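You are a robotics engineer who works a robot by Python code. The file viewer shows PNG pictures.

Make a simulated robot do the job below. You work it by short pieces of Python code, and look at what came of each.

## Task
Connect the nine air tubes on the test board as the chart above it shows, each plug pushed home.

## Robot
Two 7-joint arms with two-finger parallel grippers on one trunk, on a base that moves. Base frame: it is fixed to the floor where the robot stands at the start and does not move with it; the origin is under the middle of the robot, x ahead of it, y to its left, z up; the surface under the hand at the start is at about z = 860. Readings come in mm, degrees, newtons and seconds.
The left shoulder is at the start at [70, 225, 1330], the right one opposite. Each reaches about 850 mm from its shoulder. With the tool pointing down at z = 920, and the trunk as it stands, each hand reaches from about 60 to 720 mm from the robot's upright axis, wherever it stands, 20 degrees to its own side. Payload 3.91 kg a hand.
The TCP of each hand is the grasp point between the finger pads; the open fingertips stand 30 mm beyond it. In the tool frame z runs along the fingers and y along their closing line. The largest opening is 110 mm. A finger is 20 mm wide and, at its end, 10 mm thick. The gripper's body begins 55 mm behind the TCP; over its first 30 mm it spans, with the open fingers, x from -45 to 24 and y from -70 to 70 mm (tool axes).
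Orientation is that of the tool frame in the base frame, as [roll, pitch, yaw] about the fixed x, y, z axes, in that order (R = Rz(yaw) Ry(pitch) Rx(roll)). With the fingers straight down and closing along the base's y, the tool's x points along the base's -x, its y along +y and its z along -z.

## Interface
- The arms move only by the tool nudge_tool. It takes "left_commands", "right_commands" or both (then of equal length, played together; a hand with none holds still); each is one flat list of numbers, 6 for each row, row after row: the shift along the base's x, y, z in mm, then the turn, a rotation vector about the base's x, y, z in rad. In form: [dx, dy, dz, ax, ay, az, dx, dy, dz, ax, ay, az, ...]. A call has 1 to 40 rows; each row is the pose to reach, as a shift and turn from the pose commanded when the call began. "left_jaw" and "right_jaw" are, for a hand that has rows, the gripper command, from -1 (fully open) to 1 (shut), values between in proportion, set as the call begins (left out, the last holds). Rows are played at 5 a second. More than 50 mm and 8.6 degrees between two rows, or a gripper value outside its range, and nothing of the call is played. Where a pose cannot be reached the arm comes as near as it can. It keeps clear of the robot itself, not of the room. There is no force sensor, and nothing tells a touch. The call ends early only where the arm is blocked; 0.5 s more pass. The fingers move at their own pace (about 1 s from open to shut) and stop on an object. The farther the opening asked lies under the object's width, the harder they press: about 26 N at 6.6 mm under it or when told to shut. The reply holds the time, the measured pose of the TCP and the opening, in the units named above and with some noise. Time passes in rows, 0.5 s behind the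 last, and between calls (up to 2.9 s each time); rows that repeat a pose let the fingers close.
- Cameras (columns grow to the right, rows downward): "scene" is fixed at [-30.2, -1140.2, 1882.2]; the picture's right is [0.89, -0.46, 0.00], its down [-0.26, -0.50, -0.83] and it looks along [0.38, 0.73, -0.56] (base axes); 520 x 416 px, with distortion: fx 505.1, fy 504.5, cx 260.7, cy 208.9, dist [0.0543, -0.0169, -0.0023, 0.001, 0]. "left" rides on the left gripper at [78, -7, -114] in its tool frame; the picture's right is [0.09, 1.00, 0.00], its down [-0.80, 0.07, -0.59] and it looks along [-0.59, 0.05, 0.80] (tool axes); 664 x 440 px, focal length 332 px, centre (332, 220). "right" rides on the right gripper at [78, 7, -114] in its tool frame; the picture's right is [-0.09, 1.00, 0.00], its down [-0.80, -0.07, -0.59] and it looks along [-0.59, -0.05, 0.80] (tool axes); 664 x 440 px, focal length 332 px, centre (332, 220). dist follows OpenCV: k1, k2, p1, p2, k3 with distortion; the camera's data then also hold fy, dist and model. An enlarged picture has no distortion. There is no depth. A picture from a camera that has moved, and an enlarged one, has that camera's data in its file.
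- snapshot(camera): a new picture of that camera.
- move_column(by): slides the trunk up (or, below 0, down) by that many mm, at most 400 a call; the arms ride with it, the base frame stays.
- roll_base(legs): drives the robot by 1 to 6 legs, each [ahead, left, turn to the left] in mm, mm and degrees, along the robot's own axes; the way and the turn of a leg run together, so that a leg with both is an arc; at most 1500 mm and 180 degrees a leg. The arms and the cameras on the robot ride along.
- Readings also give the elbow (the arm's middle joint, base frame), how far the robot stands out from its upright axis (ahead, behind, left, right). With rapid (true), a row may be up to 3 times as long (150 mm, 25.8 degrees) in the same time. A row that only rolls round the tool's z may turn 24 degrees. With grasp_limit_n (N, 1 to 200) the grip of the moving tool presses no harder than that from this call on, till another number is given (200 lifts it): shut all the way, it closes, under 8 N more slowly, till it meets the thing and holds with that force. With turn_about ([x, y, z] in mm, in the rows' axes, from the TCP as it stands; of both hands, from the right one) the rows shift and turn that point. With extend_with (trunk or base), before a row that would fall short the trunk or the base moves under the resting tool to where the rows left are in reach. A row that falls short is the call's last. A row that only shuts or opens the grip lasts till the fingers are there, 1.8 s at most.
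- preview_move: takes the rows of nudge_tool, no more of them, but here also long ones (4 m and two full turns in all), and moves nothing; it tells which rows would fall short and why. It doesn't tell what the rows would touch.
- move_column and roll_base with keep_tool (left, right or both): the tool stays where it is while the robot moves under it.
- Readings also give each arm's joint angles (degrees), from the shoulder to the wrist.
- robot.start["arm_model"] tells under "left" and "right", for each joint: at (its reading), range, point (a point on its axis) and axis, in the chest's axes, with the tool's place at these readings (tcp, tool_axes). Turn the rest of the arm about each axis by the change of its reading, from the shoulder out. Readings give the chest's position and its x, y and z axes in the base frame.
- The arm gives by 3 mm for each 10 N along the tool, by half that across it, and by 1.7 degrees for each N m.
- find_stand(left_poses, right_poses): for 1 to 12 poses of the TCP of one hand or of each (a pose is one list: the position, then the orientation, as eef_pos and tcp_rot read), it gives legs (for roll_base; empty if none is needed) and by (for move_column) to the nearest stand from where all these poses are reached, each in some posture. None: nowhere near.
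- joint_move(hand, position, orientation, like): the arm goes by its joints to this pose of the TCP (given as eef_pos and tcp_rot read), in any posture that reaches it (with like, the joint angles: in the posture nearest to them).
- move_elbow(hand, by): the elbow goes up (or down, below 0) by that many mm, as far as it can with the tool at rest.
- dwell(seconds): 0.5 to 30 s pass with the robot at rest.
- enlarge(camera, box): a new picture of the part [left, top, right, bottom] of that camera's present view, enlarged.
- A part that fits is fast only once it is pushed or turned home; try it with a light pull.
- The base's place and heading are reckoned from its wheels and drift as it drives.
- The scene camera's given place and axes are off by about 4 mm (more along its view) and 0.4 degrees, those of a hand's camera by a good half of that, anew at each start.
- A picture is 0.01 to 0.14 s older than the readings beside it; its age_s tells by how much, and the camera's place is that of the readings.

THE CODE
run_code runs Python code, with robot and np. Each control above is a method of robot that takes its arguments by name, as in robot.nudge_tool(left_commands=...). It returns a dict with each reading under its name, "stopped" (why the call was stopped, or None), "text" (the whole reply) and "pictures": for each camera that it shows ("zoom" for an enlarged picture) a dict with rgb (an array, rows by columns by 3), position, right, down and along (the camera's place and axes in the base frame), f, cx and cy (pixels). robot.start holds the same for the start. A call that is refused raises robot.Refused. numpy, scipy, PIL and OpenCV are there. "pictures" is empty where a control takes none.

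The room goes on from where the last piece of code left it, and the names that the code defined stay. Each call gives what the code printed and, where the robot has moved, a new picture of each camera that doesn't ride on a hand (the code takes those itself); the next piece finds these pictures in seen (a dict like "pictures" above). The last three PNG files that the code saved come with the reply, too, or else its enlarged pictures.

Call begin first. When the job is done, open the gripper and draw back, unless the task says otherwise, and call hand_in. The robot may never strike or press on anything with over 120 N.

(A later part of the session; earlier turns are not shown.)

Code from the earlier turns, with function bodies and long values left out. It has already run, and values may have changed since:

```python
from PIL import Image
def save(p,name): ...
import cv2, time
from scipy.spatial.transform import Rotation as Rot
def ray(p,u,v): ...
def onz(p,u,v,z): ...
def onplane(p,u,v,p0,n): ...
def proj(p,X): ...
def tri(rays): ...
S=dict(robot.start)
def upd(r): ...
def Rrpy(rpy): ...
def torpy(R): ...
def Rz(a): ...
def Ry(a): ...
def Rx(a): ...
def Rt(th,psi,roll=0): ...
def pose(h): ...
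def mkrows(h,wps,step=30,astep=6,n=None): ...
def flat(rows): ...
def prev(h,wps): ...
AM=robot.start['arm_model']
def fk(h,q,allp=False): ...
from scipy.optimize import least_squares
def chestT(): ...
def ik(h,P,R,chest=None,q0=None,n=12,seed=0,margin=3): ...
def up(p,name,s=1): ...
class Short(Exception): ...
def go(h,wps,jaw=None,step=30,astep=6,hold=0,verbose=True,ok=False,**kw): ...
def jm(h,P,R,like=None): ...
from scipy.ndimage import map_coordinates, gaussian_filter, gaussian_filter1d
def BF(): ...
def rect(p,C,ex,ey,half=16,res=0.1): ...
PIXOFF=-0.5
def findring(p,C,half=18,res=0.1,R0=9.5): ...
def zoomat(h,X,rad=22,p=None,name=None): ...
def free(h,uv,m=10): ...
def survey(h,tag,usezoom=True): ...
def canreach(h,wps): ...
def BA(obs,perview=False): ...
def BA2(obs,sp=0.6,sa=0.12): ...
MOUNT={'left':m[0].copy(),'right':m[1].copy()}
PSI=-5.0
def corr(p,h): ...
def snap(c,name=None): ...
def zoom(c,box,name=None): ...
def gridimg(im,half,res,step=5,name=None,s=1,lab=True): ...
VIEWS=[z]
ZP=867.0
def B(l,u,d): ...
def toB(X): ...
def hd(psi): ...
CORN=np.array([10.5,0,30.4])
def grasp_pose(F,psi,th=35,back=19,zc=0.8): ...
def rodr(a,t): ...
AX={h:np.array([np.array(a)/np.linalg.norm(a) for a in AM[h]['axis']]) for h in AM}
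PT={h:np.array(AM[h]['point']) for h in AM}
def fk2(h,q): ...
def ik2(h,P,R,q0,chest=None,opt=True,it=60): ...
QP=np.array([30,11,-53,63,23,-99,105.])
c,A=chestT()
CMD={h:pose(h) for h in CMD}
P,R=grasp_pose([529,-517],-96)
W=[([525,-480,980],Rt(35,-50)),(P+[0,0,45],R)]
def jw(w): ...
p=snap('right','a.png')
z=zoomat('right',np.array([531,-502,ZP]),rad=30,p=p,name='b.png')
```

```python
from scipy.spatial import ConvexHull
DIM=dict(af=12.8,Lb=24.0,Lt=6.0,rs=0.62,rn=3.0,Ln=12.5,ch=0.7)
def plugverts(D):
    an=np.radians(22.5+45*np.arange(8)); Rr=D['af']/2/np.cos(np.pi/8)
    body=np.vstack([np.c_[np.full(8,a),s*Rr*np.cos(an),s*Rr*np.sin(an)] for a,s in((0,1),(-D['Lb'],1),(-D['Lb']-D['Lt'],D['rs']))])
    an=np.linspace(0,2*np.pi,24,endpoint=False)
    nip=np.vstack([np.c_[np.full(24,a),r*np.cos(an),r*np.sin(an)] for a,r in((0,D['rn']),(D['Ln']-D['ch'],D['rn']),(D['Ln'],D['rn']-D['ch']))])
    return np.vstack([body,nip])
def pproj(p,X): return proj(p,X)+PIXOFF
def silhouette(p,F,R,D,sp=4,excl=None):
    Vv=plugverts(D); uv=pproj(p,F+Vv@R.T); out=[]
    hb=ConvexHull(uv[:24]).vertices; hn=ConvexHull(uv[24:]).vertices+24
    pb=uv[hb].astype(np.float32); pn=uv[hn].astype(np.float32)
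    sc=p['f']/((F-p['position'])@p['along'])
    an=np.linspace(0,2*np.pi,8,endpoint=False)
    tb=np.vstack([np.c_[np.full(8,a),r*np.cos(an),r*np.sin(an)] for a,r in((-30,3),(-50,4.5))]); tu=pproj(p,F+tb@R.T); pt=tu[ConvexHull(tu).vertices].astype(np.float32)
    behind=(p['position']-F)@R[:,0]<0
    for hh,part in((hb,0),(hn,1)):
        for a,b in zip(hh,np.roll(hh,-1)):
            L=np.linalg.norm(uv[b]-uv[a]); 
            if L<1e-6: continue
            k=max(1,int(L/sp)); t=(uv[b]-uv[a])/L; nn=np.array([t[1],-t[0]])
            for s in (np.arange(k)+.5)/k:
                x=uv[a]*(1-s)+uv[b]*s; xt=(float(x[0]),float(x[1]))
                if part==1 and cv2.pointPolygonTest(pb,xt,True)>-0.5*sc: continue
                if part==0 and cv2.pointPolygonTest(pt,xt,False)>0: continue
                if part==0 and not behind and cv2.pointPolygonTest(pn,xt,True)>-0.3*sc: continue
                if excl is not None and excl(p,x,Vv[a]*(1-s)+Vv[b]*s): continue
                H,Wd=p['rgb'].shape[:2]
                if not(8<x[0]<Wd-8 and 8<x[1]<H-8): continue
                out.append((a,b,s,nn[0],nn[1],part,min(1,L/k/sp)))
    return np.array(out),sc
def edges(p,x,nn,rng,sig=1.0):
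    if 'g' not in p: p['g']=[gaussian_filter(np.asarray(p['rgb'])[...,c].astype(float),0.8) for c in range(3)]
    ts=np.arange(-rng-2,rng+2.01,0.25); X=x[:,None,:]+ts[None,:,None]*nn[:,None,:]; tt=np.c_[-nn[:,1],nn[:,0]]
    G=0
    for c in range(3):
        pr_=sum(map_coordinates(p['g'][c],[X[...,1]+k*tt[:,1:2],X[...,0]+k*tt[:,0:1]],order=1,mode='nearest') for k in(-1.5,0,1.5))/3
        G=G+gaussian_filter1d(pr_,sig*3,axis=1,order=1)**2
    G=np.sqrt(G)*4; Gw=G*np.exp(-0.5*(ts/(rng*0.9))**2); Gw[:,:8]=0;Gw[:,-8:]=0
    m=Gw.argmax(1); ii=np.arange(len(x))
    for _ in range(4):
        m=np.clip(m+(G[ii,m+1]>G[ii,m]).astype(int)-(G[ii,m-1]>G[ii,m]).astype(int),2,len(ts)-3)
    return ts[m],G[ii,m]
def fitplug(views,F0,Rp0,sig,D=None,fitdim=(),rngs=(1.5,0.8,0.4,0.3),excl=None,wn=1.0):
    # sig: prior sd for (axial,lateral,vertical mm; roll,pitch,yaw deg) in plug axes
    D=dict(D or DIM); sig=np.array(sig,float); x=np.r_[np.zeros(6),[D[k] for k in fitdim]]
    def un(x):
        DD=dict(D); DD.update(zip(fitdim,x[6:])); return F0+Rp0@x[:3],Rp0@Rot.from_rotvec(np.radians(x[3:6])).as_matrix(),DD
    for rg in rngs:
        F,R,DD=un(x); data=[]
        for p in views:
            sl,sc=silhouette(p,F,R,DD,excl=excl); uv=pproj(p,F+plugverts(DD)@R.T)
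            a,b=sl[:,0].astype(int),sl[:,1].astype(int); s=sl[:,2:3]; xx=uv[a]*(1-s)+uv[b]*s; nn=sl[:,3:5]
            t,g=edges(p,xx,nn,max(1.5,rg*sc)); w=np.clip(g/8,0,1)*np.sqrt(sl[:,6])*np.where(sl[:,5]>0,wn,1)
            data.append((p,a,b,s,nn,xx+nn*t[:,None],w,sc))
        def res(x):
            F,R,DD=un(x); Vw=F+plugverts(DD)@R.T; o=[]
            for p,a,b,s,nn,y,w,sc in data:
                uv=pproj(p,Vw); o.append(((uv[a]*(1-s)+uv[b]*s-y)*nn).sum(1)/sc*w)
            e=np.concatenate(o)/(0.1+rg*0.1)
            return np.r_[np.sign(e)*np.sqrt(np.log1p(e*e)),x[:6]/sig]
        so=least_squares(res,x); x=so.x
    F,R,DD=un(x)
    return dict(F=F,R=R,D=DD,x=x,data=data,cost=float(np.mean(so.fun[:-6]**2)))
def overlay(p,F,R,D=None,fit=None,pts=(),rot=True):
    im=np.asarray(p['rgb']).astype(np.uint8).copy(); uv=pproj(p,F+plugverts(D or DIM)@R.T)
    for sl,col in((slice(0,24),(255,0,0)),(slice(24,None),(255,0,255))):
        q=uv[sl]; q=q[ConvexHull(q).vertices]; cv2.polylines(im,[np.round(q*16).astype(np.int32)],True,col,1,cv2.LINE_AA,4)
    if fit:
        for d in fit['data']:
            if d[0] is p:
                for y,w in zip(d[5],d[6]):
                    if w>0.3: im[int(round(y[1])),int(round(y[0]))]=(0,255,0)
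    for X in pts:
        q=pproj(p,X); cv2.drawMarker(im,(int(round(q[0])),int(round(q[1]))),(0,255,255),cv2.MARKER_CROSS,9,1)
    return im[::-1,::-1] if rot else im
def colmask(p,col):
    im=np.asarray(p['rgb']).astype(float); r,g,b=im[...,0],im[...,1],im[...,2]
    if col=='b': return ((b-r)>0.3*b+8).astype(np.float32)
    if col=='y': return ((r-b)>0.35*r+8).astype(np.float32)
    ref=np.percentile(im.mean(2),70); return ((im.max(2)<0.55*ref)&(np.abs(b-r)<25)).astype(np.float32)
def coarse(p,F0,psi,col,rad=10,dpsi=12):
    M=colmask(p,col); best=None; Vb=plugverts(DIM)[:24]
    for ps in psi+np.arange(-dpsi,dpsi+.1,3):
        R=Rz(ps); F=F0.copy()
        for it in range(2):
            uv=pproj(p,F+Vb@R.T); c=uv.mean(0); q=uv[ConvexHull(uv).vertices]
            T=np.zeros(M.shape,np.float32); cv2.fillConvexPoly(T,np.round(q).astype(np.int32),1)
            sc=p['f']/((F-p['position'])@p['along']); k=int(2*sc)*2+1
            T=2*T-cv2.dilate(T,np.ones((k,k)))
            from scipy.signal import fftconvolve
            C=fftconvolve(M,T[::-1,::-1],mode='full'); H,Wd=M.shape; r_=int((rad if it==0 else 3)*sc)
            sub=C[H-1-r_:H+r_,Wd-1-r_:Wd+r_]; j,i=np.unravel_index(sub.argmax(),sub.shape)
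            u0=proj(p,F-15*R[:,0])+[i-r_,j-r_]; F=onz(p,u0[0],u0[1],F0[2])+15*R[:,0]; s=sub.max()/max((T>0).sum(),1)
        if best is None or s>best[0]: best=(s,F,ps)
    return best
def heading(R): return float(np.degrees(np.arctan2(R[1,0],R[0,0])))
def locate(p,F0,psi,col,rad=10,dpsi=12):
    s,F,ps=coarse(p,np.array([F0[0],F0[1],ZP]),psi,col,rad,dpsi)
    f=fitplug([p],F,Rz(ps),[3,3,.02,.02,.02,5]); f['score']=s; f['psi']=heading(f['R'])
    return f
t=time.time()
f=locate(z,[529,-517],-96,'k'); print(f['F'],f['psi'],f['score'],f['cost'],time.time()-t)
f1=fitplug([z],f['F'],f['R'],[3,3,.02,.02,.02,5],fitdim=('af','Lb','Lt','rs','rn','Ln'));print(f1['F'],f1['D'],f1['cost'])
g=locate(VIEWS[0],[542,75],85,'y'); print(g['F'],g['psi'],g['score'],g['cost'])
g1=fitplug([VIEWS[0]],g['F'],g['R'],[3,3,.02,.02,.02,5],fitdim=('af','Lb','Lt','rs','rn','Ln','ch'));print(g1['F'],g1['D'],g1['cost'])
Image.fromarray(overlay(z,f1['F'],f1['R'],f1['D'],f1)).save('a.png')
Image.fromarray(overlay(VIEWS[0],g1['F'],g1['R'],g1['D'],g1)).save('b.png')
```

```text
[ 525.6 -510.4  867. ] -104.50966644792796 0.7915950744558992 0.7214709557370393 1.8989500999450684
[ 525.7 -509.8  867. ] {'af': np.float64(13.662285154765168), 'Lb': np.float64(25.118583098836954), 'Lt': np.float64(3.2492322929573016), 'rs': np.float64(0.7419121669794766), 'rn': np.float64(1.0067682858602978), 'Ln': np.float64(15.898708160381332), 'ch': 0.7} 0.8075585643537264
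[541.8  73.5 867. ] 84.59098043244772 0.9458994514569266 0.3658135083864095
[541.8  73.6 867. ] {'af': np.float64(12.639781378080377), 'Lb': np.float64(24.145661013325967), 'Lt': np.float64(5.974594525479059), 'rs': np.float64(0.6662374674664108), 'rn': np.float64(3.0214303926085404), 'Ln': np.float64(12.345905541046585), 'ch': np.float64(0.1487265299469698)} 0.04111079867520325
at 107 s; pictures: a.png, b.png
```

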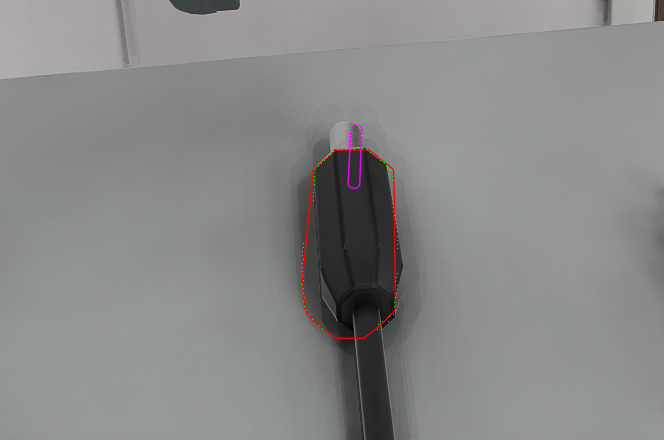

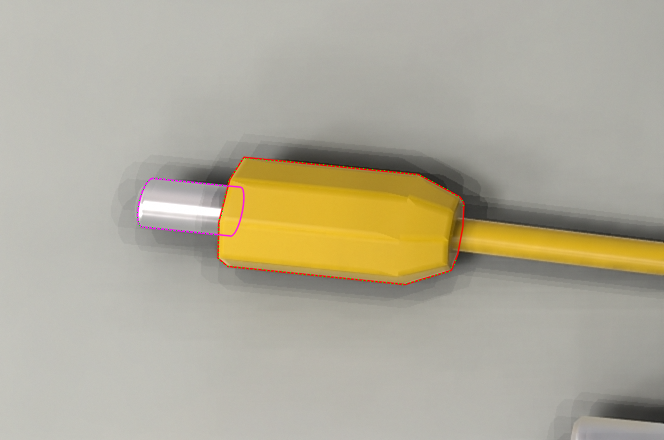

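```python
DIM=dict(af=12.6,Lb=24.0,Lt=6.0,rs=0.667,rn=3.0,Ln=12.4,ch=0.3)
from scipy.signal import fftconvolve
def colmask(p,col):
    im=np.asarray(p['rgb']).astype(float); r,g,b=im[...,0],im[...,1],im[...,2]
    if col=='b': return ((b-r)>0.3*b+8).astype(np.float32)
    if col=='y': return ((r-b)>0.35*r+8).astype(np.float32)
    ref=np.percentile(im.mean(2),70); return (np.clip((0.62-im.max(2)/ref)/0.25,0,1)*(np.abs(b-r)<25)).astype(np.float32)
def hullmask(p,X,shape):
    uv=pproj(p,X); T=np.zeros(shape,np.float32); cv2.fillConvexPoly(T,np.round(uv[ConvexHull(uv).vertices]).astype(np.int32),1); return T
def coarse(p,F0,psi,col,rad=10,dpsi=12):
    M=colmask(p,col); out=[]; Vb=plugverts(DIM)[:24]
    an=np.linspace(0,2*np.pi,8,endpoint=False); tb=np.vstack([np.c_[np.full(8,a),2*np.cos(an),2*np.sin(an)] for a in(-29,-48)])
    for ps in psi+np.arange(-dpsi,dpsi+.1,3):
        R=Rz(ps); F=F0.copy()
        for it in range(2):
            T=np.maximum(hullmask(p,F+Vb@R.T,M.shape),hullmask(p,F+tb@R.T,M.shape))
            sc=p['f']/((F-p['position'])@p['along']); k=int(1.5*sc)*2+1
            T=2*T-cv2.dilate(T,np.ones((k,k)))
            C=fftconvolve(M,T[::-1,::-1],mode='full'); H,Wd=M.shape; r_=int((rad if it==0 else 3)*sc)
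            sub=C[H-1-r_:H+r_,Wd-1-r_:Wd+r_]; j,i=np.unravel_index(sub.argmax(),sub.shape)
            u0=proj(p,F-15*R[:,0])+[i-r_,j-r_]; F=onz(p,u0[0],u0[1],F0[2])+15*R[:,0]; s=sub.max()/max((T>0).sum(),1)
        out.append((s,F,ps))
    return sorted(out,key=lambda x:-x[0])
def locate(p,F0,psi,col,rad=10,dpsi=12):
    best=None
    for s,F,ps in coarse(p,np.array([F0[0],F0[1],ZP]),psi,col,rad,dpsi)[:3]:
        f=fitplug([p],F,Rz(ps),[3,3,.02,.02,.02,5]); f['score']=s; f['psi']=heading(f['R'])
        if best is None or f['cost']<best['cost']: best=f
    return best
t=time.time()
f=locate(z,[529,-517],-96,'k'); print(f['F'],f['psi'],f['score'],f['cost'],time.time()-t)
f1=fitplug([z],f['F'],f['R'],[3,3,5,.02,.02,5]);print(f1['F'],f1['cost'])
Image.fromarray(overlay(z,f['F'],f['R'],f['D'],f)).save('a.png')
PR_,RR_=pose('right'); print('cam in tool',RR_.T@(z['position']-PR_))
# fingertips in tool frame
zf=zoomat('right',PR_+RR_@np.array([5,0,22]),rad=25,p=p)
gridimg(rect(zf,PR_+RR_@np.array([10.5,0,20]),-RR_[:,1],RR_[:,2],(30,20),0.08),(30,20),0.08,name='b.png');
```

```text
[ 529.5 -507.4  867. ] -95.5540311212948 0.7473546325968089 0.4541866950330857 1.6063213348388672
[ 529.  -512.4  863.3] 0.43557835553514346
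cam in tool [  79.5    5.6 -115.6]
at 107 s; pictures: a.png, b.png
```

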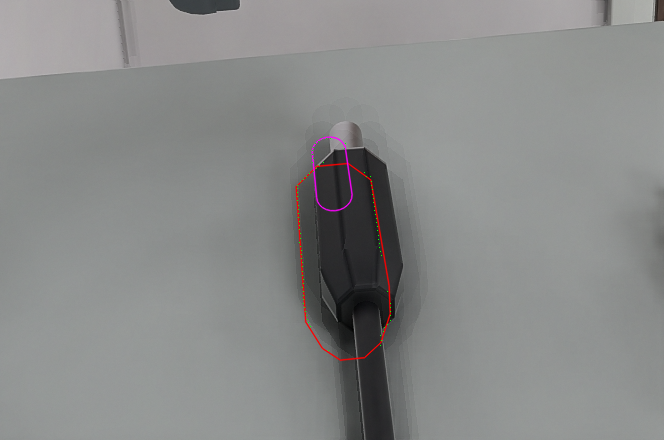

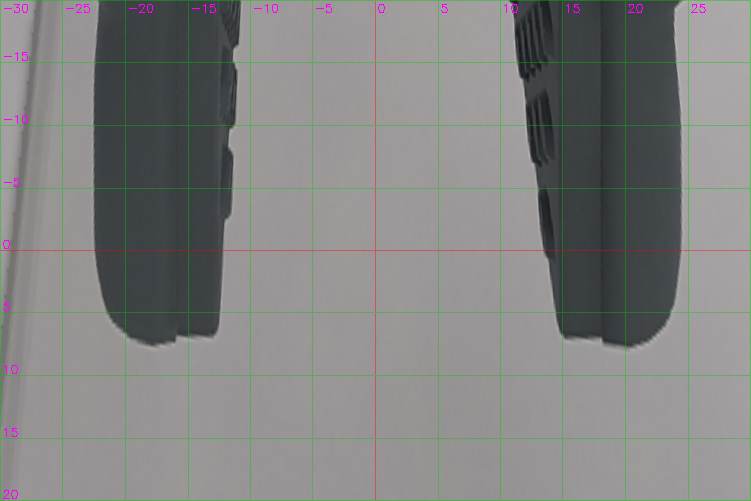

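```python
cs=coarse(z,np.array([529,-517,ZP]),-96,'k')
for c_ in cs: print(c_)
M=colmask(z,'k')
Image.fromarray(np.hstack([overlay(z,cs[0][1],Rz(cs[0][2]))[:,200:500],np.repeat((M[::-1,::-1,None]*255).astype(np.uint8),3,2)[:,200:500]])).save('a.png')
print(np.asarray(z['rgb'])[::-1,::-1][230,280:420:4,1])
```

```text
(np.float64(0.8063710089584704), array([ 526.4, -510.9,  867. ]), np.float64(-96.0))
(np.float64(0.7855825925765736), array([ 525.8, -510.6,  867. ]), np.float64(-99.0))
(np.float64(0.7473546325968089), array([ 529.2, -508.9,  867. ]), np.float64(-93.0))
(np.float64(0.7450534196450006), array([ 525. , -510.4,  867. ]), np.float64(-102.0))
(np.float64(0.7272566082325569), array([ 530.2, -508.9,  867. ]), np.float64(-90.0))
(np.float64(0.6909345797459051), array([ 525. , -511.1,  867. ]), np.float64(-105.0))
(np.float64(0.6606134090799349), array([ 531.3, -508.4,  867. ]), np.float64(-87.0))
(np.float64(0.64726803769747), array([ 524.4, -511.4,  867. ]), np.float64(-108.0))
(np.float64(0.5975877202943314), array([ 529.5, -511.9,  867. ]), np.float64(-84.0))
[122 119 112 105  91  76  68  65  62  48  46  46  44  46  44  33  36  45  44  43  45  44  44  42  29  44  44  44  45  53 100 107 110 120 122]
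at 107 s; pictures: a.png
```

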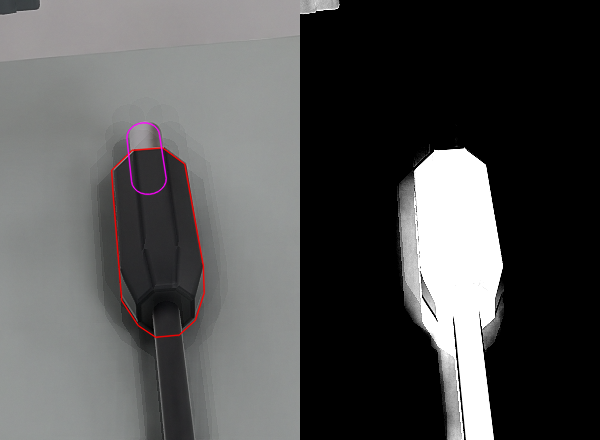

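```python
MOUNT['right'][0]+=1.0
def locate(p,F0,psi,col,rad=10,dpsi=12):
    s,F,ps=coarse(p,np.array([F0[0],F0[1],ZP]),psi,col,rad,dpsi)[0]
    f=fitplug([p],F,Rz(ps),[1,1,.02,.02,.02,2],rngs=(0.7,0.4,0.3)); f['score']=s; f['psi']=heading(f['R'])
    return f
def settle(t=0.5): return upd(robot.dwell(seconds=t))
def fine(h,P,R,n=2,tol=0.4,verbose=False,**kw):
    # move so that the reading equals P,R
    for i in range(n):
        p,Rm=pose(h); e=np.asarray(P)-p; dR=R@Rm.T
        if i>0 and np.linalg.norm(e)<tol: break
        go(h,(CMD[h][0]+e,dR@CMD[h][1]),verbose=False,hold=1,**kw)
    p,Rm=pose(h)
    if verbose: print(h,'fine err',p-P,np.degrees(Rot.from_matrix(Rm@R.T).as_rotvec()))
z=zoomat('right',np.array([528,-497,ZP]),rad=25)
f=locate(z,f['F']+[-3,-3,0],-96,'k'); print(f['F'],f['psi'],f['score'],f['cost'])
f1=fitplug([z],f['F'],f['R'],[5,3,5,.02,.02,2],rngs=(.5,.4,.3));print(f1['F'],f1['cost'])
Image.fromarray(overlay(z,f['F'],f['R'],f['D'],f)).save('a.png')
P,R=grasp_pose(f['F'],f['psi'])
fine('right',P+[0,0,16],R,verbose=True)
zb=zoomat('right',f['F']-12*f['R'][:,0],rad=25)
fb=locate(zb,f['F'],f['psi'],'k',rad=4,dpsi=3); print(fb['F'],fb['psi'],fb['score'],fb['cost'])
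f2=fitplug([zb],fb['F'],fb['R'],[5,3,5,.02,.02,2],rngs=(.5,.4,.3));print(f2['F'],f2['cost'])
Image.fromarray(overlay(zb,fb['F'],fb['R'],fb['D'],fb)).save('b.png')
```

```text
[ 527.1 -511.3  867. ] -96.65801834788881 0.8222041818226504 0.8066325646465223
[ 526.5 -514.1  864.6] 0.4726415937461933
right fine err [ 1.3 -0.7 -0.2] [-0.1  0.1 -0.1]
[ 526.7 -512.6  867. ] -96.89303289490313 0.7837518283369577 0.5719214334172171
[ 526.5 -513.8  866.3] 0.4222892532205616
at 108 s; pictures: scene, a.png, b.png
```

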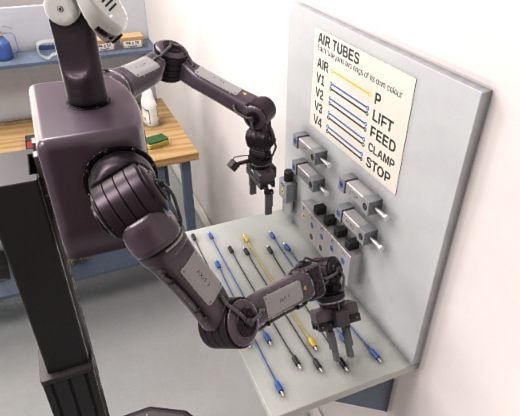

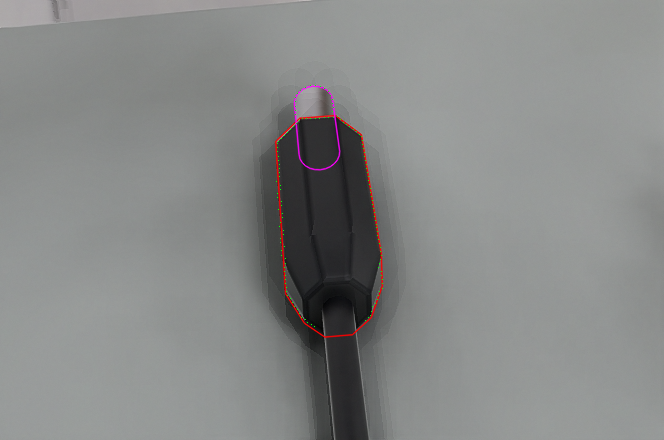

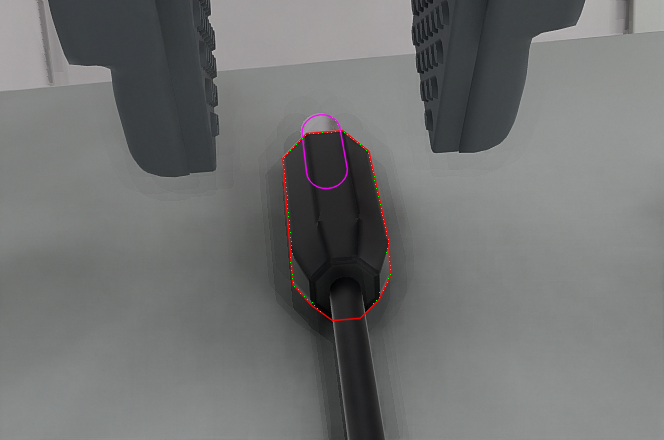

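```python
ZT=860.0; ZP=866.3
def box_at(h,X,rad,p):
    uv=proj(p,X); d=(X-p['position'])@p['along']
    hw=max(rad*p['f']/d*1.2,37); w=hw*664/440
    x0=np.clip(uv[0]-w,0,664-2*w); y0=np.clip(uv[1]-hw,0,440-2*hw); return [x0,y0,x0+2*w,y0+2*hw]
bx=box_at('right',fb['F']-12*fb['R'][:,0],25,snap('right'))
def gr(p): return np.asarray(p['rgb'])[...,1].astype(np.float32)
z0=zoom('right',bx); T=gr(z0)[150:340,265:400]; sc=z0['f']/((fb['F']-12*fb['R'][:,0]-z0['position'])@z0['along'])
def shift(z):
    C=cv2.matchTemplate(gr(z),T,cv2.TM_CCOEFF_NORMED); j,i=np.unravel_index(C.argmax(),C.shape)
    f=lambda a,b,c:(a-c)/(2*(a-2*b+c))
    return (np.array([i+f(*C[j,i-1:i+2]),j+f(*C[j-1:j+2,i])])-[265,150])/sc
P0,Rr=CMD['right']; p00=pose('right')[0]; Rc=np.c_[z0['right'],z0['down']]
with np.printoptions(precision=2):
  for d in [(0,0,0),(.5,0,0),(1,0,0),(1.5,0,0),(1,0,0),(.5,0,0),(0,0,0),(0,0,.5),(0,0,1),(0,0,1.5),(0,0,1),(0,0,.5),(0,0,0),(0,0,0)]:
    go('right',(P0+d,Rr),verbose=False,hold=1); a=shift(zoom('right',bx)); pa=pose('right')[0]-p00; settle(); b=shift(zoom('right',bx))
    print(np.array(d)@Rc,'seen',-a,-b,'read',pa@Rc,(pose('right')[0]-p00)@Rc)
```

```text
[0. 0.] seen [-0.04  0.13] [-0.03  0.14] read [-0.09  0.11] [-0.08  0.04]
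[ 0.49 -0.06] seen [-0.02  0.15] [-0.03  0.14] read [-0.08  0.04] [-0.08  0.04]
[ 0.98 -0.11] seen [-0.03  0.13] [-0.03  0.13] read [-0.08  0.04] [-0.08  0.04]
[ 1.47 -0.17] seen [-0.03  0.13] [-0.02  0.13] read [-0.08  0.04] [-0.08  0.04]
[ 0.98 -0.11] seen [-0.03  0.14] [-0.03  0.13] read [-0.08  0.04] [-0.08  0.04]
[ 0.49 -0.06] seen [-0.02  0.13] [-0.02  0.13] read [-0.08  0.04] [-0.08  0.04]
[0. 0.] seen [-0.02  0.13] [-0.04  0.13] read [-0.08  0.04] [-0.08  0.04]
[0.03 0.47] seen [-0.96  1.12] [-1.01  0.97] read [-2.39  0.29] [-2.42  0.07]
[0.05 0.95] seen [-1.02  0.91] [-1.    0.91] read [-2.44  0.04] [-2.44  0.04]
[0.08 1.42] seen [-0.97  2.12] [-1.12  2.03] read [-1.29  0.71] [-1.37  0.6 ]
[0.05 0.95] seen [-0.52  1.09] [-0.39  1.09] read [-1.2  1.3] [-1.11  1.36]
[0.03 0.47] seen [-0.59  0.52] [-0.74  0.68] read [-1.36  0.78] [-1.42  0.85]
[0. 0.] seen [-0.87  0.14] [-0.97  0.03] read [-2.01 -0.55] [-2.15 -0.6 ]
[0. 0.] seen [-0.96  0.02] [-0.95  0.05] read [-2.05 -0.61] [-2.05 -0.61]
at 123 s; pictures: scene, 368_zoom.png, 370_zoom.png, 372_zoom.png
```

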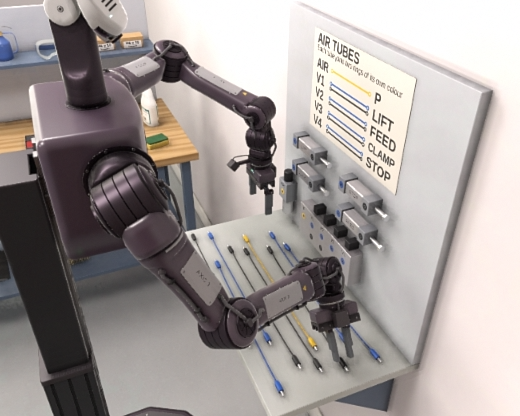

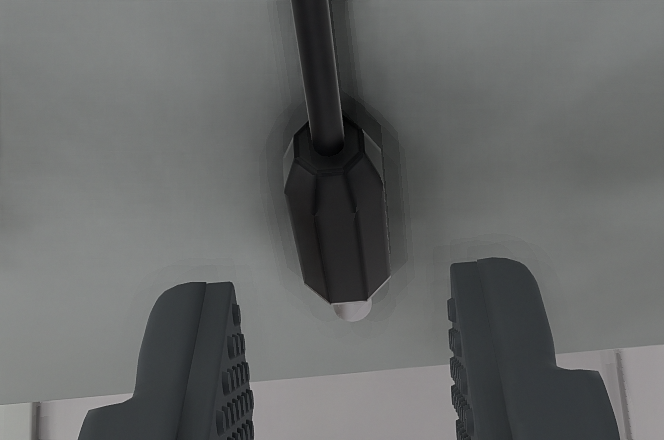

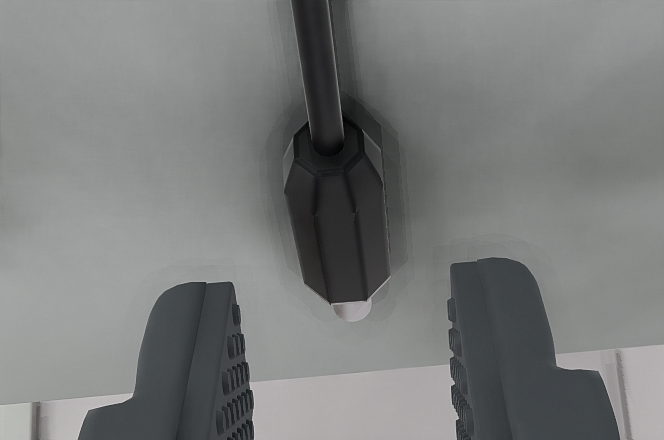

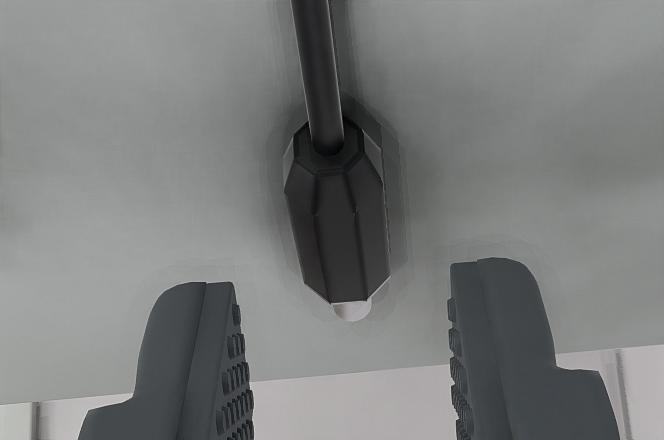

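```python
with np.printoptions(precision=2):
  for d in [(0,0,0),(0,0,0),(0,0,0),(.5,0,0),(1,0,0),(1.5,0,0),(0,0,0),(0,0,.5),(0,0,1),(0,0,1.5),(0,0,0)]:
    go('right',(P0+d+np.array([1,10,0]),Rr),verbose=False,hold=1)
    go('right',(P0+d,Rr),verbose=False,step=2.5,hold=1); a=shift(zoom('right',bx)); pa=pose('right')[0]-p00; settle(); b=shift(zoom('right',bx))
    print(np.array(d)@Rc,'seen',-a,-b,'read',pa@Rc,(pose('right')[0]-p00)@Rc, S['chest position'])
Image.new('RGB',(8,8)).save('a.png')
```

```text
[0. 0.] seen [-0.6   0.69] [-0.81  0.47] read [-1.49  1.25] [-1.67  1.05] [51.1, -193.4, 1427.5]
[0. 0.] seen [-0.92  0.02] [-0.77  0.03] read [-2.02  0.22] [-1.99  0.43] [52.1, -194.0, 1428.0]
[0. 0.] seen [-0.95 -0.29] [-1.11 -0.  ] read [-1.26 -0.01] [-1.41  0.27] [52.0, -195.0, 1427.6]
[ 0.49 -0.06] seen [-0.17  0.08] [-0.4  -0.02] read [0.09 0.23] [-0.02  0.15] [51.3, -194.3, 1428.4]
[ 0.98 -0.11] seen [0.22 0.3 ] [0.04 0.25] read [-1.14 -0.32] [-1.26 -0.44] [51.6, -193.5, 1426.6]
[ 1.47 -0.17] seen [ 0.41 -0.09] [ 0.26 -0.09] read [0.02 0.2 ] [-0.09  0.12] [52.1, -193.9, 1427.5]
[0. 0.] seen [-0.79  0.53] [-0.82  0.45] read [-0.44  0.92] [-0.56  0.81] [52.1, -193.9, 1427.5]
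[0.03 0.47] seen [-1.01 -0.02] [-1.07 -0.04] read [-1.06  0.67] [-1.18  0.65] [52.0, -193.1, 1426.7]
[0.05 0.95] seen [-0.97  1.05] [-0.9   1.11] read [-1.01  1.44] [-0.89  1.46] [52.0, -193.2, 1426.7]
[0.08 1.42] seen [-0.52  2.04] [-0.64  1.92] read [-0.45  2.01] [-0.46  1.91] [52.0, -193.1, 1426.7]
[0. 0.] seen [-0.7   0.69] [-0.81  0.36] read [-0.94  1.3 ] [-1.53 -0.7 ] [51.0, -194.4, 1427.0]
at 151 s; pictures: scene, a.png
```

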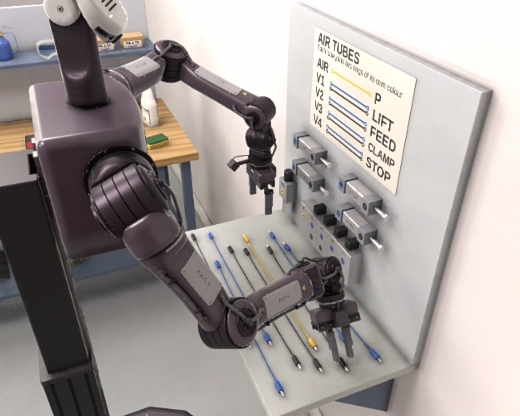

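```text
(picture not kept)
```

```python
HIST={'left':[],'right':[]}
def go2(L=None,R=None,jl=None,jr=None,step=30,astep=6,hold=0,verbose=True,ok=False,**kw):
    W={h:([w] if isinstance(w,tuple) else w) for h,w in(('left',L),('right',R)) if w is not None}
    if len(W)==2:
        assert len(W['left'])==len(W['right'])
        ns=[]
        for h in W:
            c=[len(mkrows(h,W[h][:i+1],step,astep)) for i in range(len(W[h]))]; ns.append(np.diff([0]+c))
        n=np.max(ns,0)
    else: n=None
    a={}
    for h in W:
        rows=mkrows(h,W[h],step,astep,n); rows+=[rows[-1]]*hold; assert len(rows)<=40,len(rows)
        a[h+'_commands']=flat(rows)
    if jl is not None: a['left_jaw']=float(jl)
    if jr is not None: a['right_jaw']=float(jr)
    if kw.pop('preview',False):
        t=robot.preview_move(**{k:v for k,v in a.items() if 'commands' in k})['text']
        if 'fall short' in t: print(t)
        return 'fall short' not in t
    r=upd(robot.nudge_tool(**a,**kw))
    bad=[l for l in r['text'].split('\n') if 'out of reach' in l or 'short' in l or 'block' in l]
    for h in W:
        p,Rm=pose(h); P,RR=np.asarray(W[h][-1][0],float),W[h][-1][1]
        e=p-P; ea=np.degrees(Rot.from_matrix(Rm@RR.T).as_rotvec())
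        if verbose: print(h,'at',p,'err',e,'ang',ea,'w',S[h+'_grip_width'],'q',np.round(S[h+'_joint angles']))
        if r['stopped'] or bad: CMD[h]=(p,Rm); HIST[h]=[]
        else: CMD[h]=(P,RR); HIST[h].append((P,RR,e,ea))
    if r['stopped'] or bad:
        print('STOPPED',r['stopped'],bad)
        if not ok: raise Short(str(bad))
    return r
def go(h,wps,jaw=None,**kw):
    return go2(L=wps,jl=jaw,**kw) if h=='left' else go2(R=wps,jr=jaw,**kw)
def off(h,rad=60,n=6):
    P,R=CMD[h]; o=[]
    for Pi,Ri,e,ea in HIST[h][::-1][:n]:
        if np.linalg.norm(Pi-P)>rad or Rot.from_matrix(Ri@R.T).magnitude()>0.2: break
        o.append(np.r_[e,ea])
    return np.mean(o,0) if o else np.r_[pose(h)[0]-P,0,0,0]
def est(h):
    o=off(h); return CMD[h][0]+o[:3],Rot.from_rotvec(np.radians(o[3:])).as_matrix()@CMD[h][1]
def cmdfor(h,P,R):
    o=off(h); return np.asarray(P)-o[:3],Rot.from_rotvec(np.radians(-o[3:])).as_matrix()@R
def smooth(p):
    # re-seat a picture on the averaged pose estimate instead of the one noisy reading
    h=p['h']; (P0,R0_),(P1,R1)=p['tcp'],est(h); q=dict(p); dR=R1@R0_.T
    q['position']=P1+dR@(p['position']-P0)
    for k in('right','down','along'): q[k]=dR@p[k]
    q['tcp']=(P1,R1); return q
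for dz in (8,2,6,0): go('right',(P0+[0,0,dz],Rr),verbose=False,step=4)
print(off('right'))
zb=smooth(zoom('right',bx)); fb=locate(zb,fb['F'],fb['psi'],'k',rad=4,dpsi=3); print(fb['F'],fb['psi'])
P,R=grasp_pose(fb['F'],fb['psi'])
go('right',cmdfor('right',P,R),step=4,hold=1)
print(P,est('right')[0])
zb=smooth(zoom('right',box_at('right',fb['F']-12*fb['R'][:,0],25,snap('right'))))
Image.fromarray(overlay(zb,fb['F'],fb['R'])).save('a.png')
```

```text
[-0.9 -0.9  1.6  0.1  0.4  0.1]
[ 527.5 -512.2  866.3] -96.70400595341648
right at [ 531.2 -483.8  891.6] err [-0.5 -0.2  1.5] ang [-0.   0.6 -0. ] w 26.2 q [ 25.  16. -45.  63.   8. -93. 118.]
[ 530.8 -484.5  891.7] [ 530.9 -484.4  891.7]
at 155 s; pictures: scene, a.png
```

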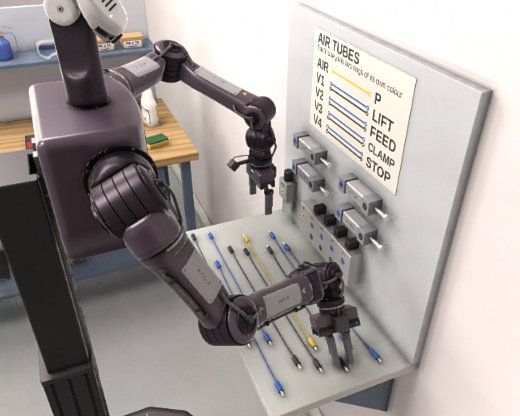

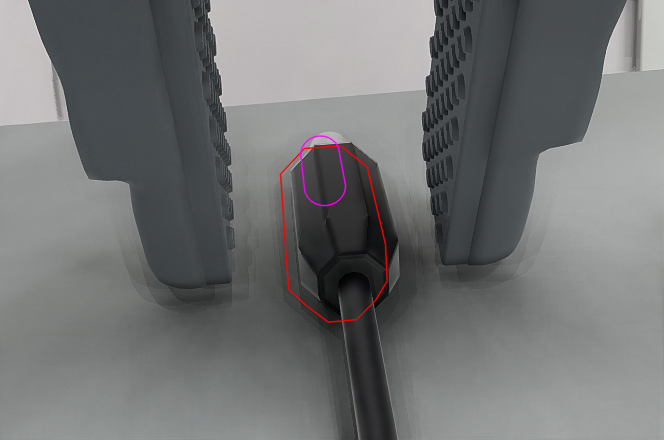

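```python
Pc,Rc_=CMD['right']
go('right',[(Pc+[-0.7,0,4],Rc_),(Pc+[-0.7,0,-0.6],Rc_)],step=3,hold=1)
go('right',CMD['right'],jaw=1,hold=6)
p=snap('right'); PR_,RR_=p['tcp']
HB={}
HB['right']=box_at('right',PR_+RR_@np.array([0,0,22]),18,p); print(HB)
zb=smooth(zoom('right',HB['right'])); up(zb,'a.png')
```

```text
right at [ 532.2 -483.8  891.5] err [ 1.2 -0.2  2. ] ang [-0.   0.6 -0. ] w 26.2 q [ 25.  16. -45.  63.   8. -92. 118.]
right at [ 532.  -483.6  892. ] err [1.  0.  2.5] ang [ 0.1  0.2 -0. ] w 11.5 q [ 24.  16. -45.  63.   9. -92. 118.]
{'right': [np.float64(267.01226223193015), np.float64(138.89419403786016), np.float64(404.79974847590614), np.float64(230.19915480194064)]}
at 158 s; pictures: scene, a.png
```

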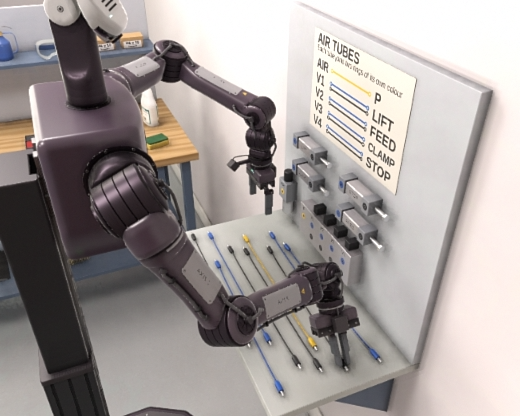

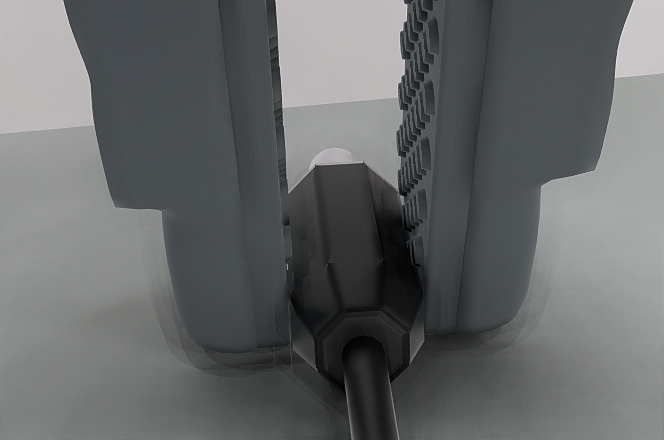

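```python
go('left',([540,60,1030],Rt(30,-10)))
r=upd(robot.move_elbow(hand='left',by=-170)); print(np.round(S['left_joint angles']),S['left_elbow'],pose('left')[0], S['chest position'])
P,R=grasp_pose([586,-18],84)
W=[([555,10,985],Rt(35,40)),(P+[0,0,45],R)]
print(prev('left',W))
```

```text
left at [ 538.7   59.3 1031.8] err [-1.3 -0.7  1.8] ang [0.  0.1 0.3] w 110.1 q [  87.   72. -122.  115.  -30.  -30.  113.]
[ -2.  54. -13. 113. -52. -43.  85.] [165.1, 258.9, 1247.8] [ 539.2   60.1 1031. ] [50.5, -193.8, 1427.1]
every row is in reach
at 163 s; pictures: scene
```

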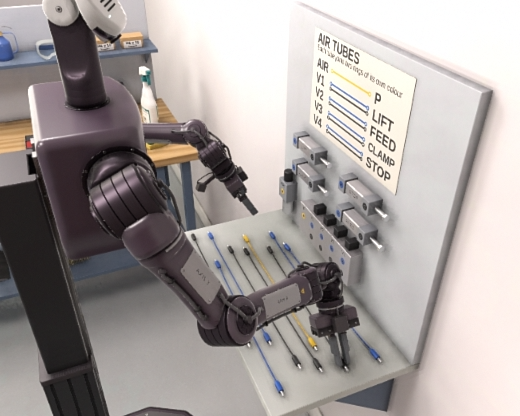

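```python
go('left',W,jaw=jw(26),hold=2)
p=snap('left','a.png')
z=zoomat('left',np.array([584,-33,ZP]),rad=28,p=p)
f=locate(z,[586,-18],84,'k'); print(f['F'],f['psi'],f['score'],f['cost'])
Image.fromarray(overlay(z,f['F'],f['R'],f['D'],f)).save('b.png')
PL_,RL_=p['tcp']
zf=zoomat('left',PL_+RL_@np.array([5,0,22]),rad=25,p=p)
gridimg(rect(zf,PL_+RL_@np.array([10.5,0,20]),-RL_[:,1],RL_[:,2],(30,20),0.08),(30,20),0.08,name='c.png');
print('cam in tool',RL_.T@(z['position']-PL_))
```

```text
left at [583.3 -44.9 937.8] err [0.2 0.8 1.1] ang [0.2 0.3 0.1] w 26.4 q [  29.   13.  -48.   66.    3. -100.  121.]
[586.1 -24.6 866.3] 81.15042945939852 0.7411154123111552 0.6975813211850764
cam in tool [  79.    -7.7 -119.2]
at 168 s; pictures: scene, a.png, b.png, c.png
```

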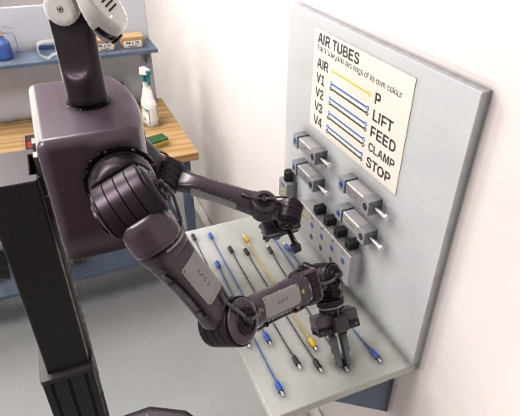

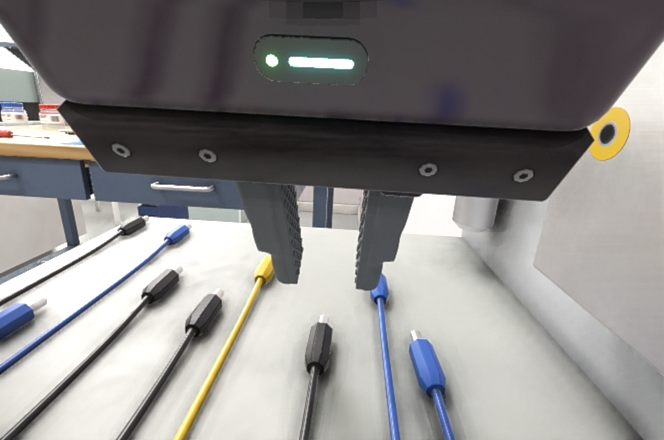

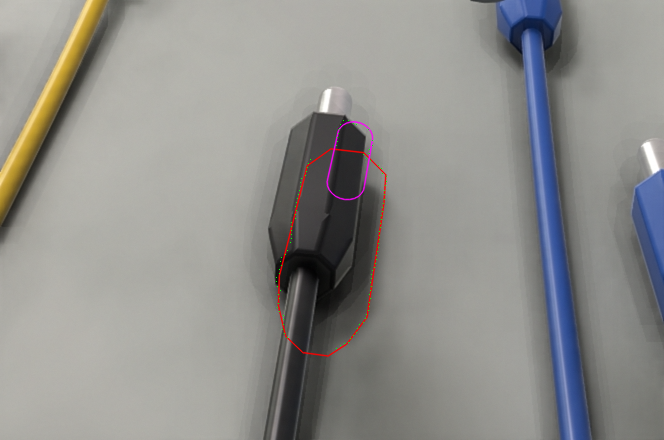

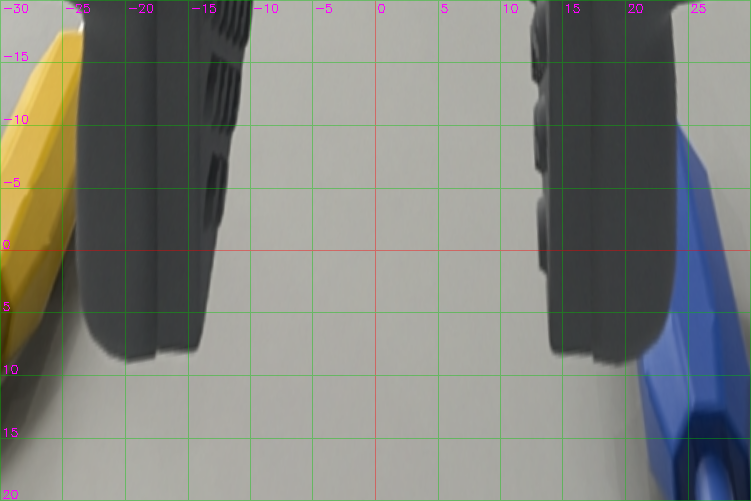

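```python
def gradimg(p,s=1.5):
    im=np.log(np.asarray(p['rgb']).astype(np.float32)+25)
    gx=np.stack([gaussian_filter(im[...,c],s,order=(0,1)) for c in range(3)],-1); gy=np.stack([gaussian_filter(im[...,c],s,order=(1,0)) for c in range(3)],-1)
    return gx,gy
def samples(p,F,R,tube=True,excl=None):
    sl,sc=silhouette(p,F,R,DIM,sp=5,excl=excl); uv=pproj(p,F+plugverts(DIM)@R.T); sl=sl[sl[:,6]>0.4]
    a,b=sl[:,0].astype(int),sl[:,1].astype(int); s=sl[:,2:3]; x=uv[a]*(1-s)+uv[b]*s; nn=sl[:,3:5]
    if tube:
        v=F-p['position']; side=np.cross(v,R[:,0]); side/=np.linalg.norm(side); aa=np.linspace(-33,-46,14)
        for sg in(-1,1):
            q=pproj(p,F+aa[:,None]*R[:,0]+sg*2*side); t=q[-1]-q[0]; t/=np.linalg.norm(t)
            x=np.vstack([x,q]); nn=np.vstack([nn,np.tile([t[1],-t[0]],(14,1))])
    return x,nn,sc
def escore(G,x,nn,r_,st,cap=0.05):
    gx,gy=G; H,Wd=gx.shape[:2]; sh=np.arange(-r_,r_+1,st); tot=0
    for (u,v),n2 in zip(np.round(x).astype(int),nn):
        jj=np.clip(v+sh,0,H-1)[:,None]; ii=np.clip(u+sh,0,Wd-1)[None,:]
        a=gx[jj,ii]; b=gy[jj,ii]
        tot=tot+np.minimum(np.abs(a*n2[0]+b*n2[1]).max(-1)-np.abs(-a*n2[1]+b*n2[0]).max(-1),cap)
    tot=tot/len(x)/cap; j,i=np.unravel_index(tot.argmax(),tot.shape); return float(tot.max()),np.array([sh[i],sh[j]])
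def coarse(p,F0,psi,col,rad=10,dpsi=12):
    G=gradimg(p); out=[]
    for ps in psi+np.arange(-dpsi,dpsi+.1,2):
        R=Rz(ps); F=F0.copy()
        for it in range(2):
            x,nn,sc=samples(p,F,R); s,d=escore(G,x,nn,int((rad if it==0 else 1.5)*sc),2 if it==0 else 1)
            u0=proj(p,F-15*R[:,0])+d; F=onz(p,u0[0],u0[1],F0[2])+15*R[:,0]
        out.append((s,F,ps))
    return sorted(out,key=lambda x:-x[0])
t=time.time()
f=locate(z,[586,-18],84,'k'); print(f['F'],f['psi'],f['score'],f['cost'],time.time()-t)
Image.fromarray(overlay(z,f['F'],f['R'],f['D'],f)).save('b.png')
```

```text
[583.3 -15.1 866.3] 83.36084377934888 0.7780933196800446 0.550445529006689 1.453887939453125
at 168 s; pictures: b.png
```

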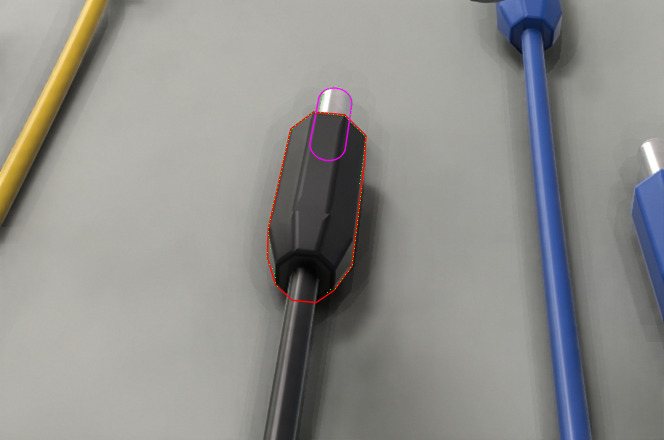

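```python
TH=35
def lower_on(h,f,col,zc=0.4,back=19):
    P,R=grasp_pose(f['F'],f['psi'],TH,back,zc)
    for dz in (30,22,15): go(h,cmdfor(h,P+[0,0,dz],R),verbose=False,step=6)
    settle()
    z=smooth(zoomat(h,f['F']-12*f['R'][:,0],rad=25))
    f=locate(z,f['F'],f['psi'],col,rad=5,dpsi=2); print(h,'plug',f['F'],round(f['psi'],1),'score',round(f['score'],2))
    im1=overlay(z,f['F'],f['R'],f['D'],f)
    assert f['score']>0.5
    P,R=grasp_pose(f['F'],f['psi'],TH,back,zc)
    go(h,[cmdfor(h,P+[0,0,12],R),cmdfor(h,P,R)],step=3,hold=1)
    z=smooth(zoomat(h,f['F']-12*f['R'][:,0],rad=25))
    return f,np.hstack([im1[:,130:530],overlay(z,f['F'],f['R'])[:,130:530]])
def close(h):
    go(h,CMD[h],jaw=1,hold=6)
    if h not in HB:
        p=snap(h); P_,R_=p['tcp']; HB[h]=box_at(h,P_+R_@np.array([0,0,22]),18,p)
    return smooth(zoom(h,HB[h]))
fL,im=lower_on('left',f,'k')
zl=close('left')
Image.fromarray(np.hstack([im,np.asarray(zl['rgb']).astype(np.uint8)[::-1,::-1][:,130:530]])).save('a.png')
```

```text
left plug [582.1 -16.3 866.3] 83.7 score 0.8
left at [577.8 -45.  891.2] err [-0.8 -1.2  1.3] ang [-0.1  0.1  0.4] w 26.4 q [ 28.  10. -49.  58.   4. -92. 122.]
left at [578.1 -44.9 891.2] err [-0.5 -1.1  1.3] ang [0.  0.1 0.3] w 11.7 q [ 28.  10. -49.  58.   4. -92. 122.]
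at 175 s; pictures: scene, a.png
```

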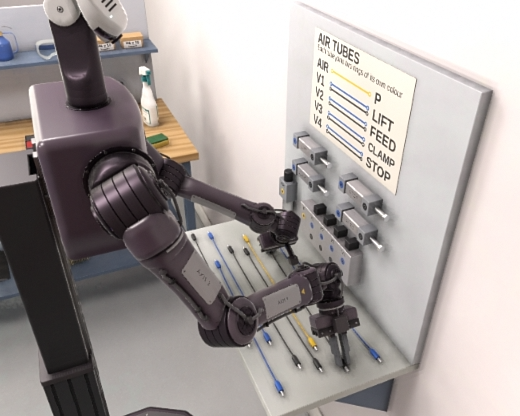

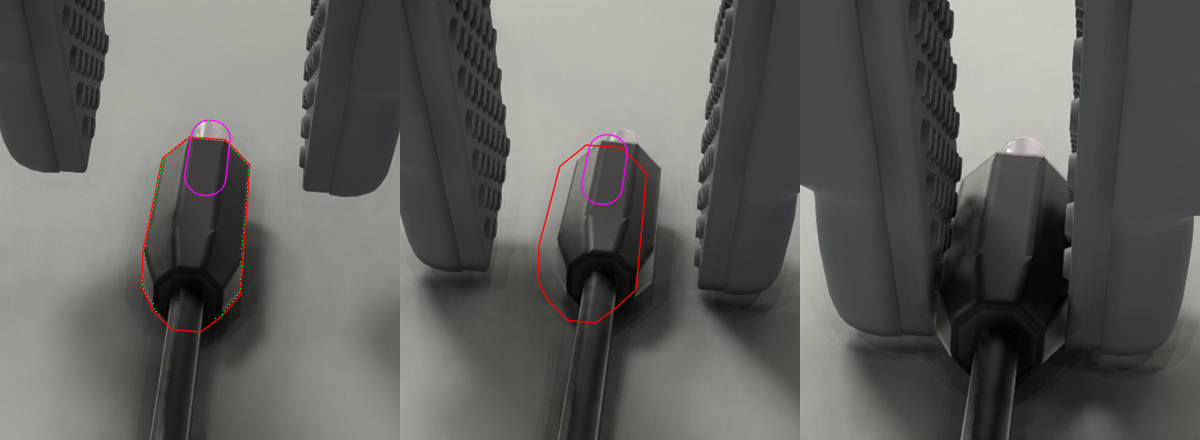

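```python
c35,s35=np.cos(np.radians(TH)),np.sin(np.radians(TH))
RPT=np.array([[-c35,0,s35],[0,1,0],[-s35,0,-c35]]).T   # plug axes in the tool frame
FT0=CORN+19*RPT[:,0]+5.9*RPT[:,2]
FT={'left':FT0.copy(),'right':FT0.copy()}
def pp(h,l,u,d,phi=0,roll=0,pitch=0):
    R=Rz(PSI+phi)@Ry(-pitch)@Rx(roll)@RPT.T; return B(l,u,d)-R@FT[h],R
def where(h,cmd=True):
    P,R=CMD[h] if cmd else pose(h); Rp=R@RPT
    return np.r_[toB(P+R@FT[h]),heading(Rp)-PSI]
print(where('left'),where('right'))
a,b=where('left'),where('right')
WL=[pp('left',a[0]-2,a[1]+8,a[2],a[3]),pp('left',a[0]-8,-40,a[2]+4,82),pp('left',48,-5,110,60)]
WR=[pp('right',b[0]+2,b[1]+8,b[2],b[3]),pp('right',b[0]+8,-40,b[2]+2,-84),pp('right',-388,-5,115,-60)]
if go2(WL,WR,preview=True): go2(WL,WR,step=12,astep=4)
zoom('scene',[190,150,420,400],'a.png');
```

```text
[ 86.7 -78.5 104.   88.5] [-411.2  -78.7  114.5  -91.8]
left at [555.2 -78.  963.8] err [-1.2 -1.   0.5] ang [ 0.1 -0.1  0.1] w 11.7 q [ 25.  23. -56.  88.  -3. -96. 111.]
right at [ 517.4 -463.5  964.8] err [-0.3 -0.6  1.5] ang [0.  0.5 0.2] w 11.5 q [ 18.  31. -48.  93.   0. -92. 103.]
at 178 s; pictures: scene, a.png
```

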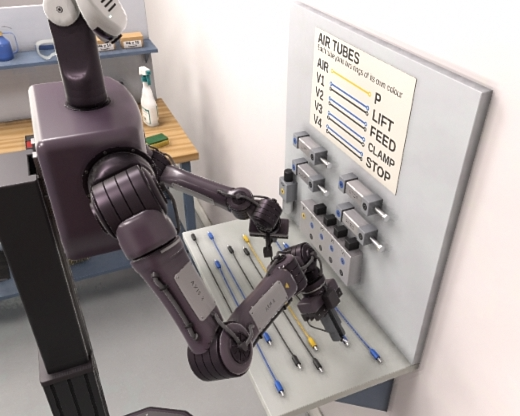

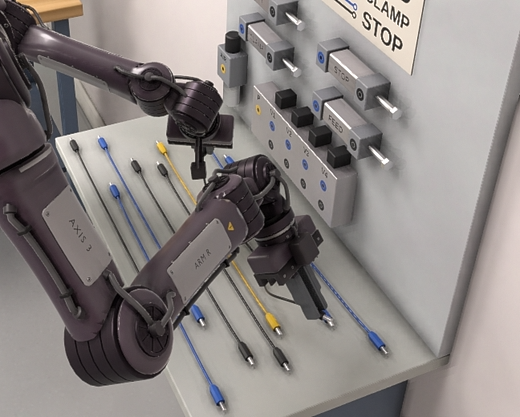

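```python
WL=[pp('left',0,5,90,30),pp('left',-60,0,60,0)]
WR=[pp('right',-365,5,95,-30),pp('right',-335,0,80,10)]
if go2(WL,WR,preview=True): go2(WL,WR,step=15,astep=4)
settle()
def both(name='a.png'):
    a,b=snap('left'),snap('right')
    Image.fromarray(np.hstack([np.asarray(x['rgb']).astype(np.uint8)[::-1,::-1] for x in(a,b)])).save(name); return a,b
pl,pr=both('b.png')
zoom('scene',[190,150,420,400],'a.png');
```

```text
left at [ 584.4 -165.2  970.2] err [-0.7 -1.5  1.9] ang [-0.2 -0.3 -0. ] w 11.7 q [ 36.  31. -69.  92. -23. -60.  92.]
right at [ 541.9 -443.6  971. ] err [ 0.7 -2.8  2.7] ang [-0.2  0.2  0.3] w 11.5 q [ 17.  49. -47. 101. -26. -43.  74.]
at 182 s; pictures: scene, b.png, a.png
```

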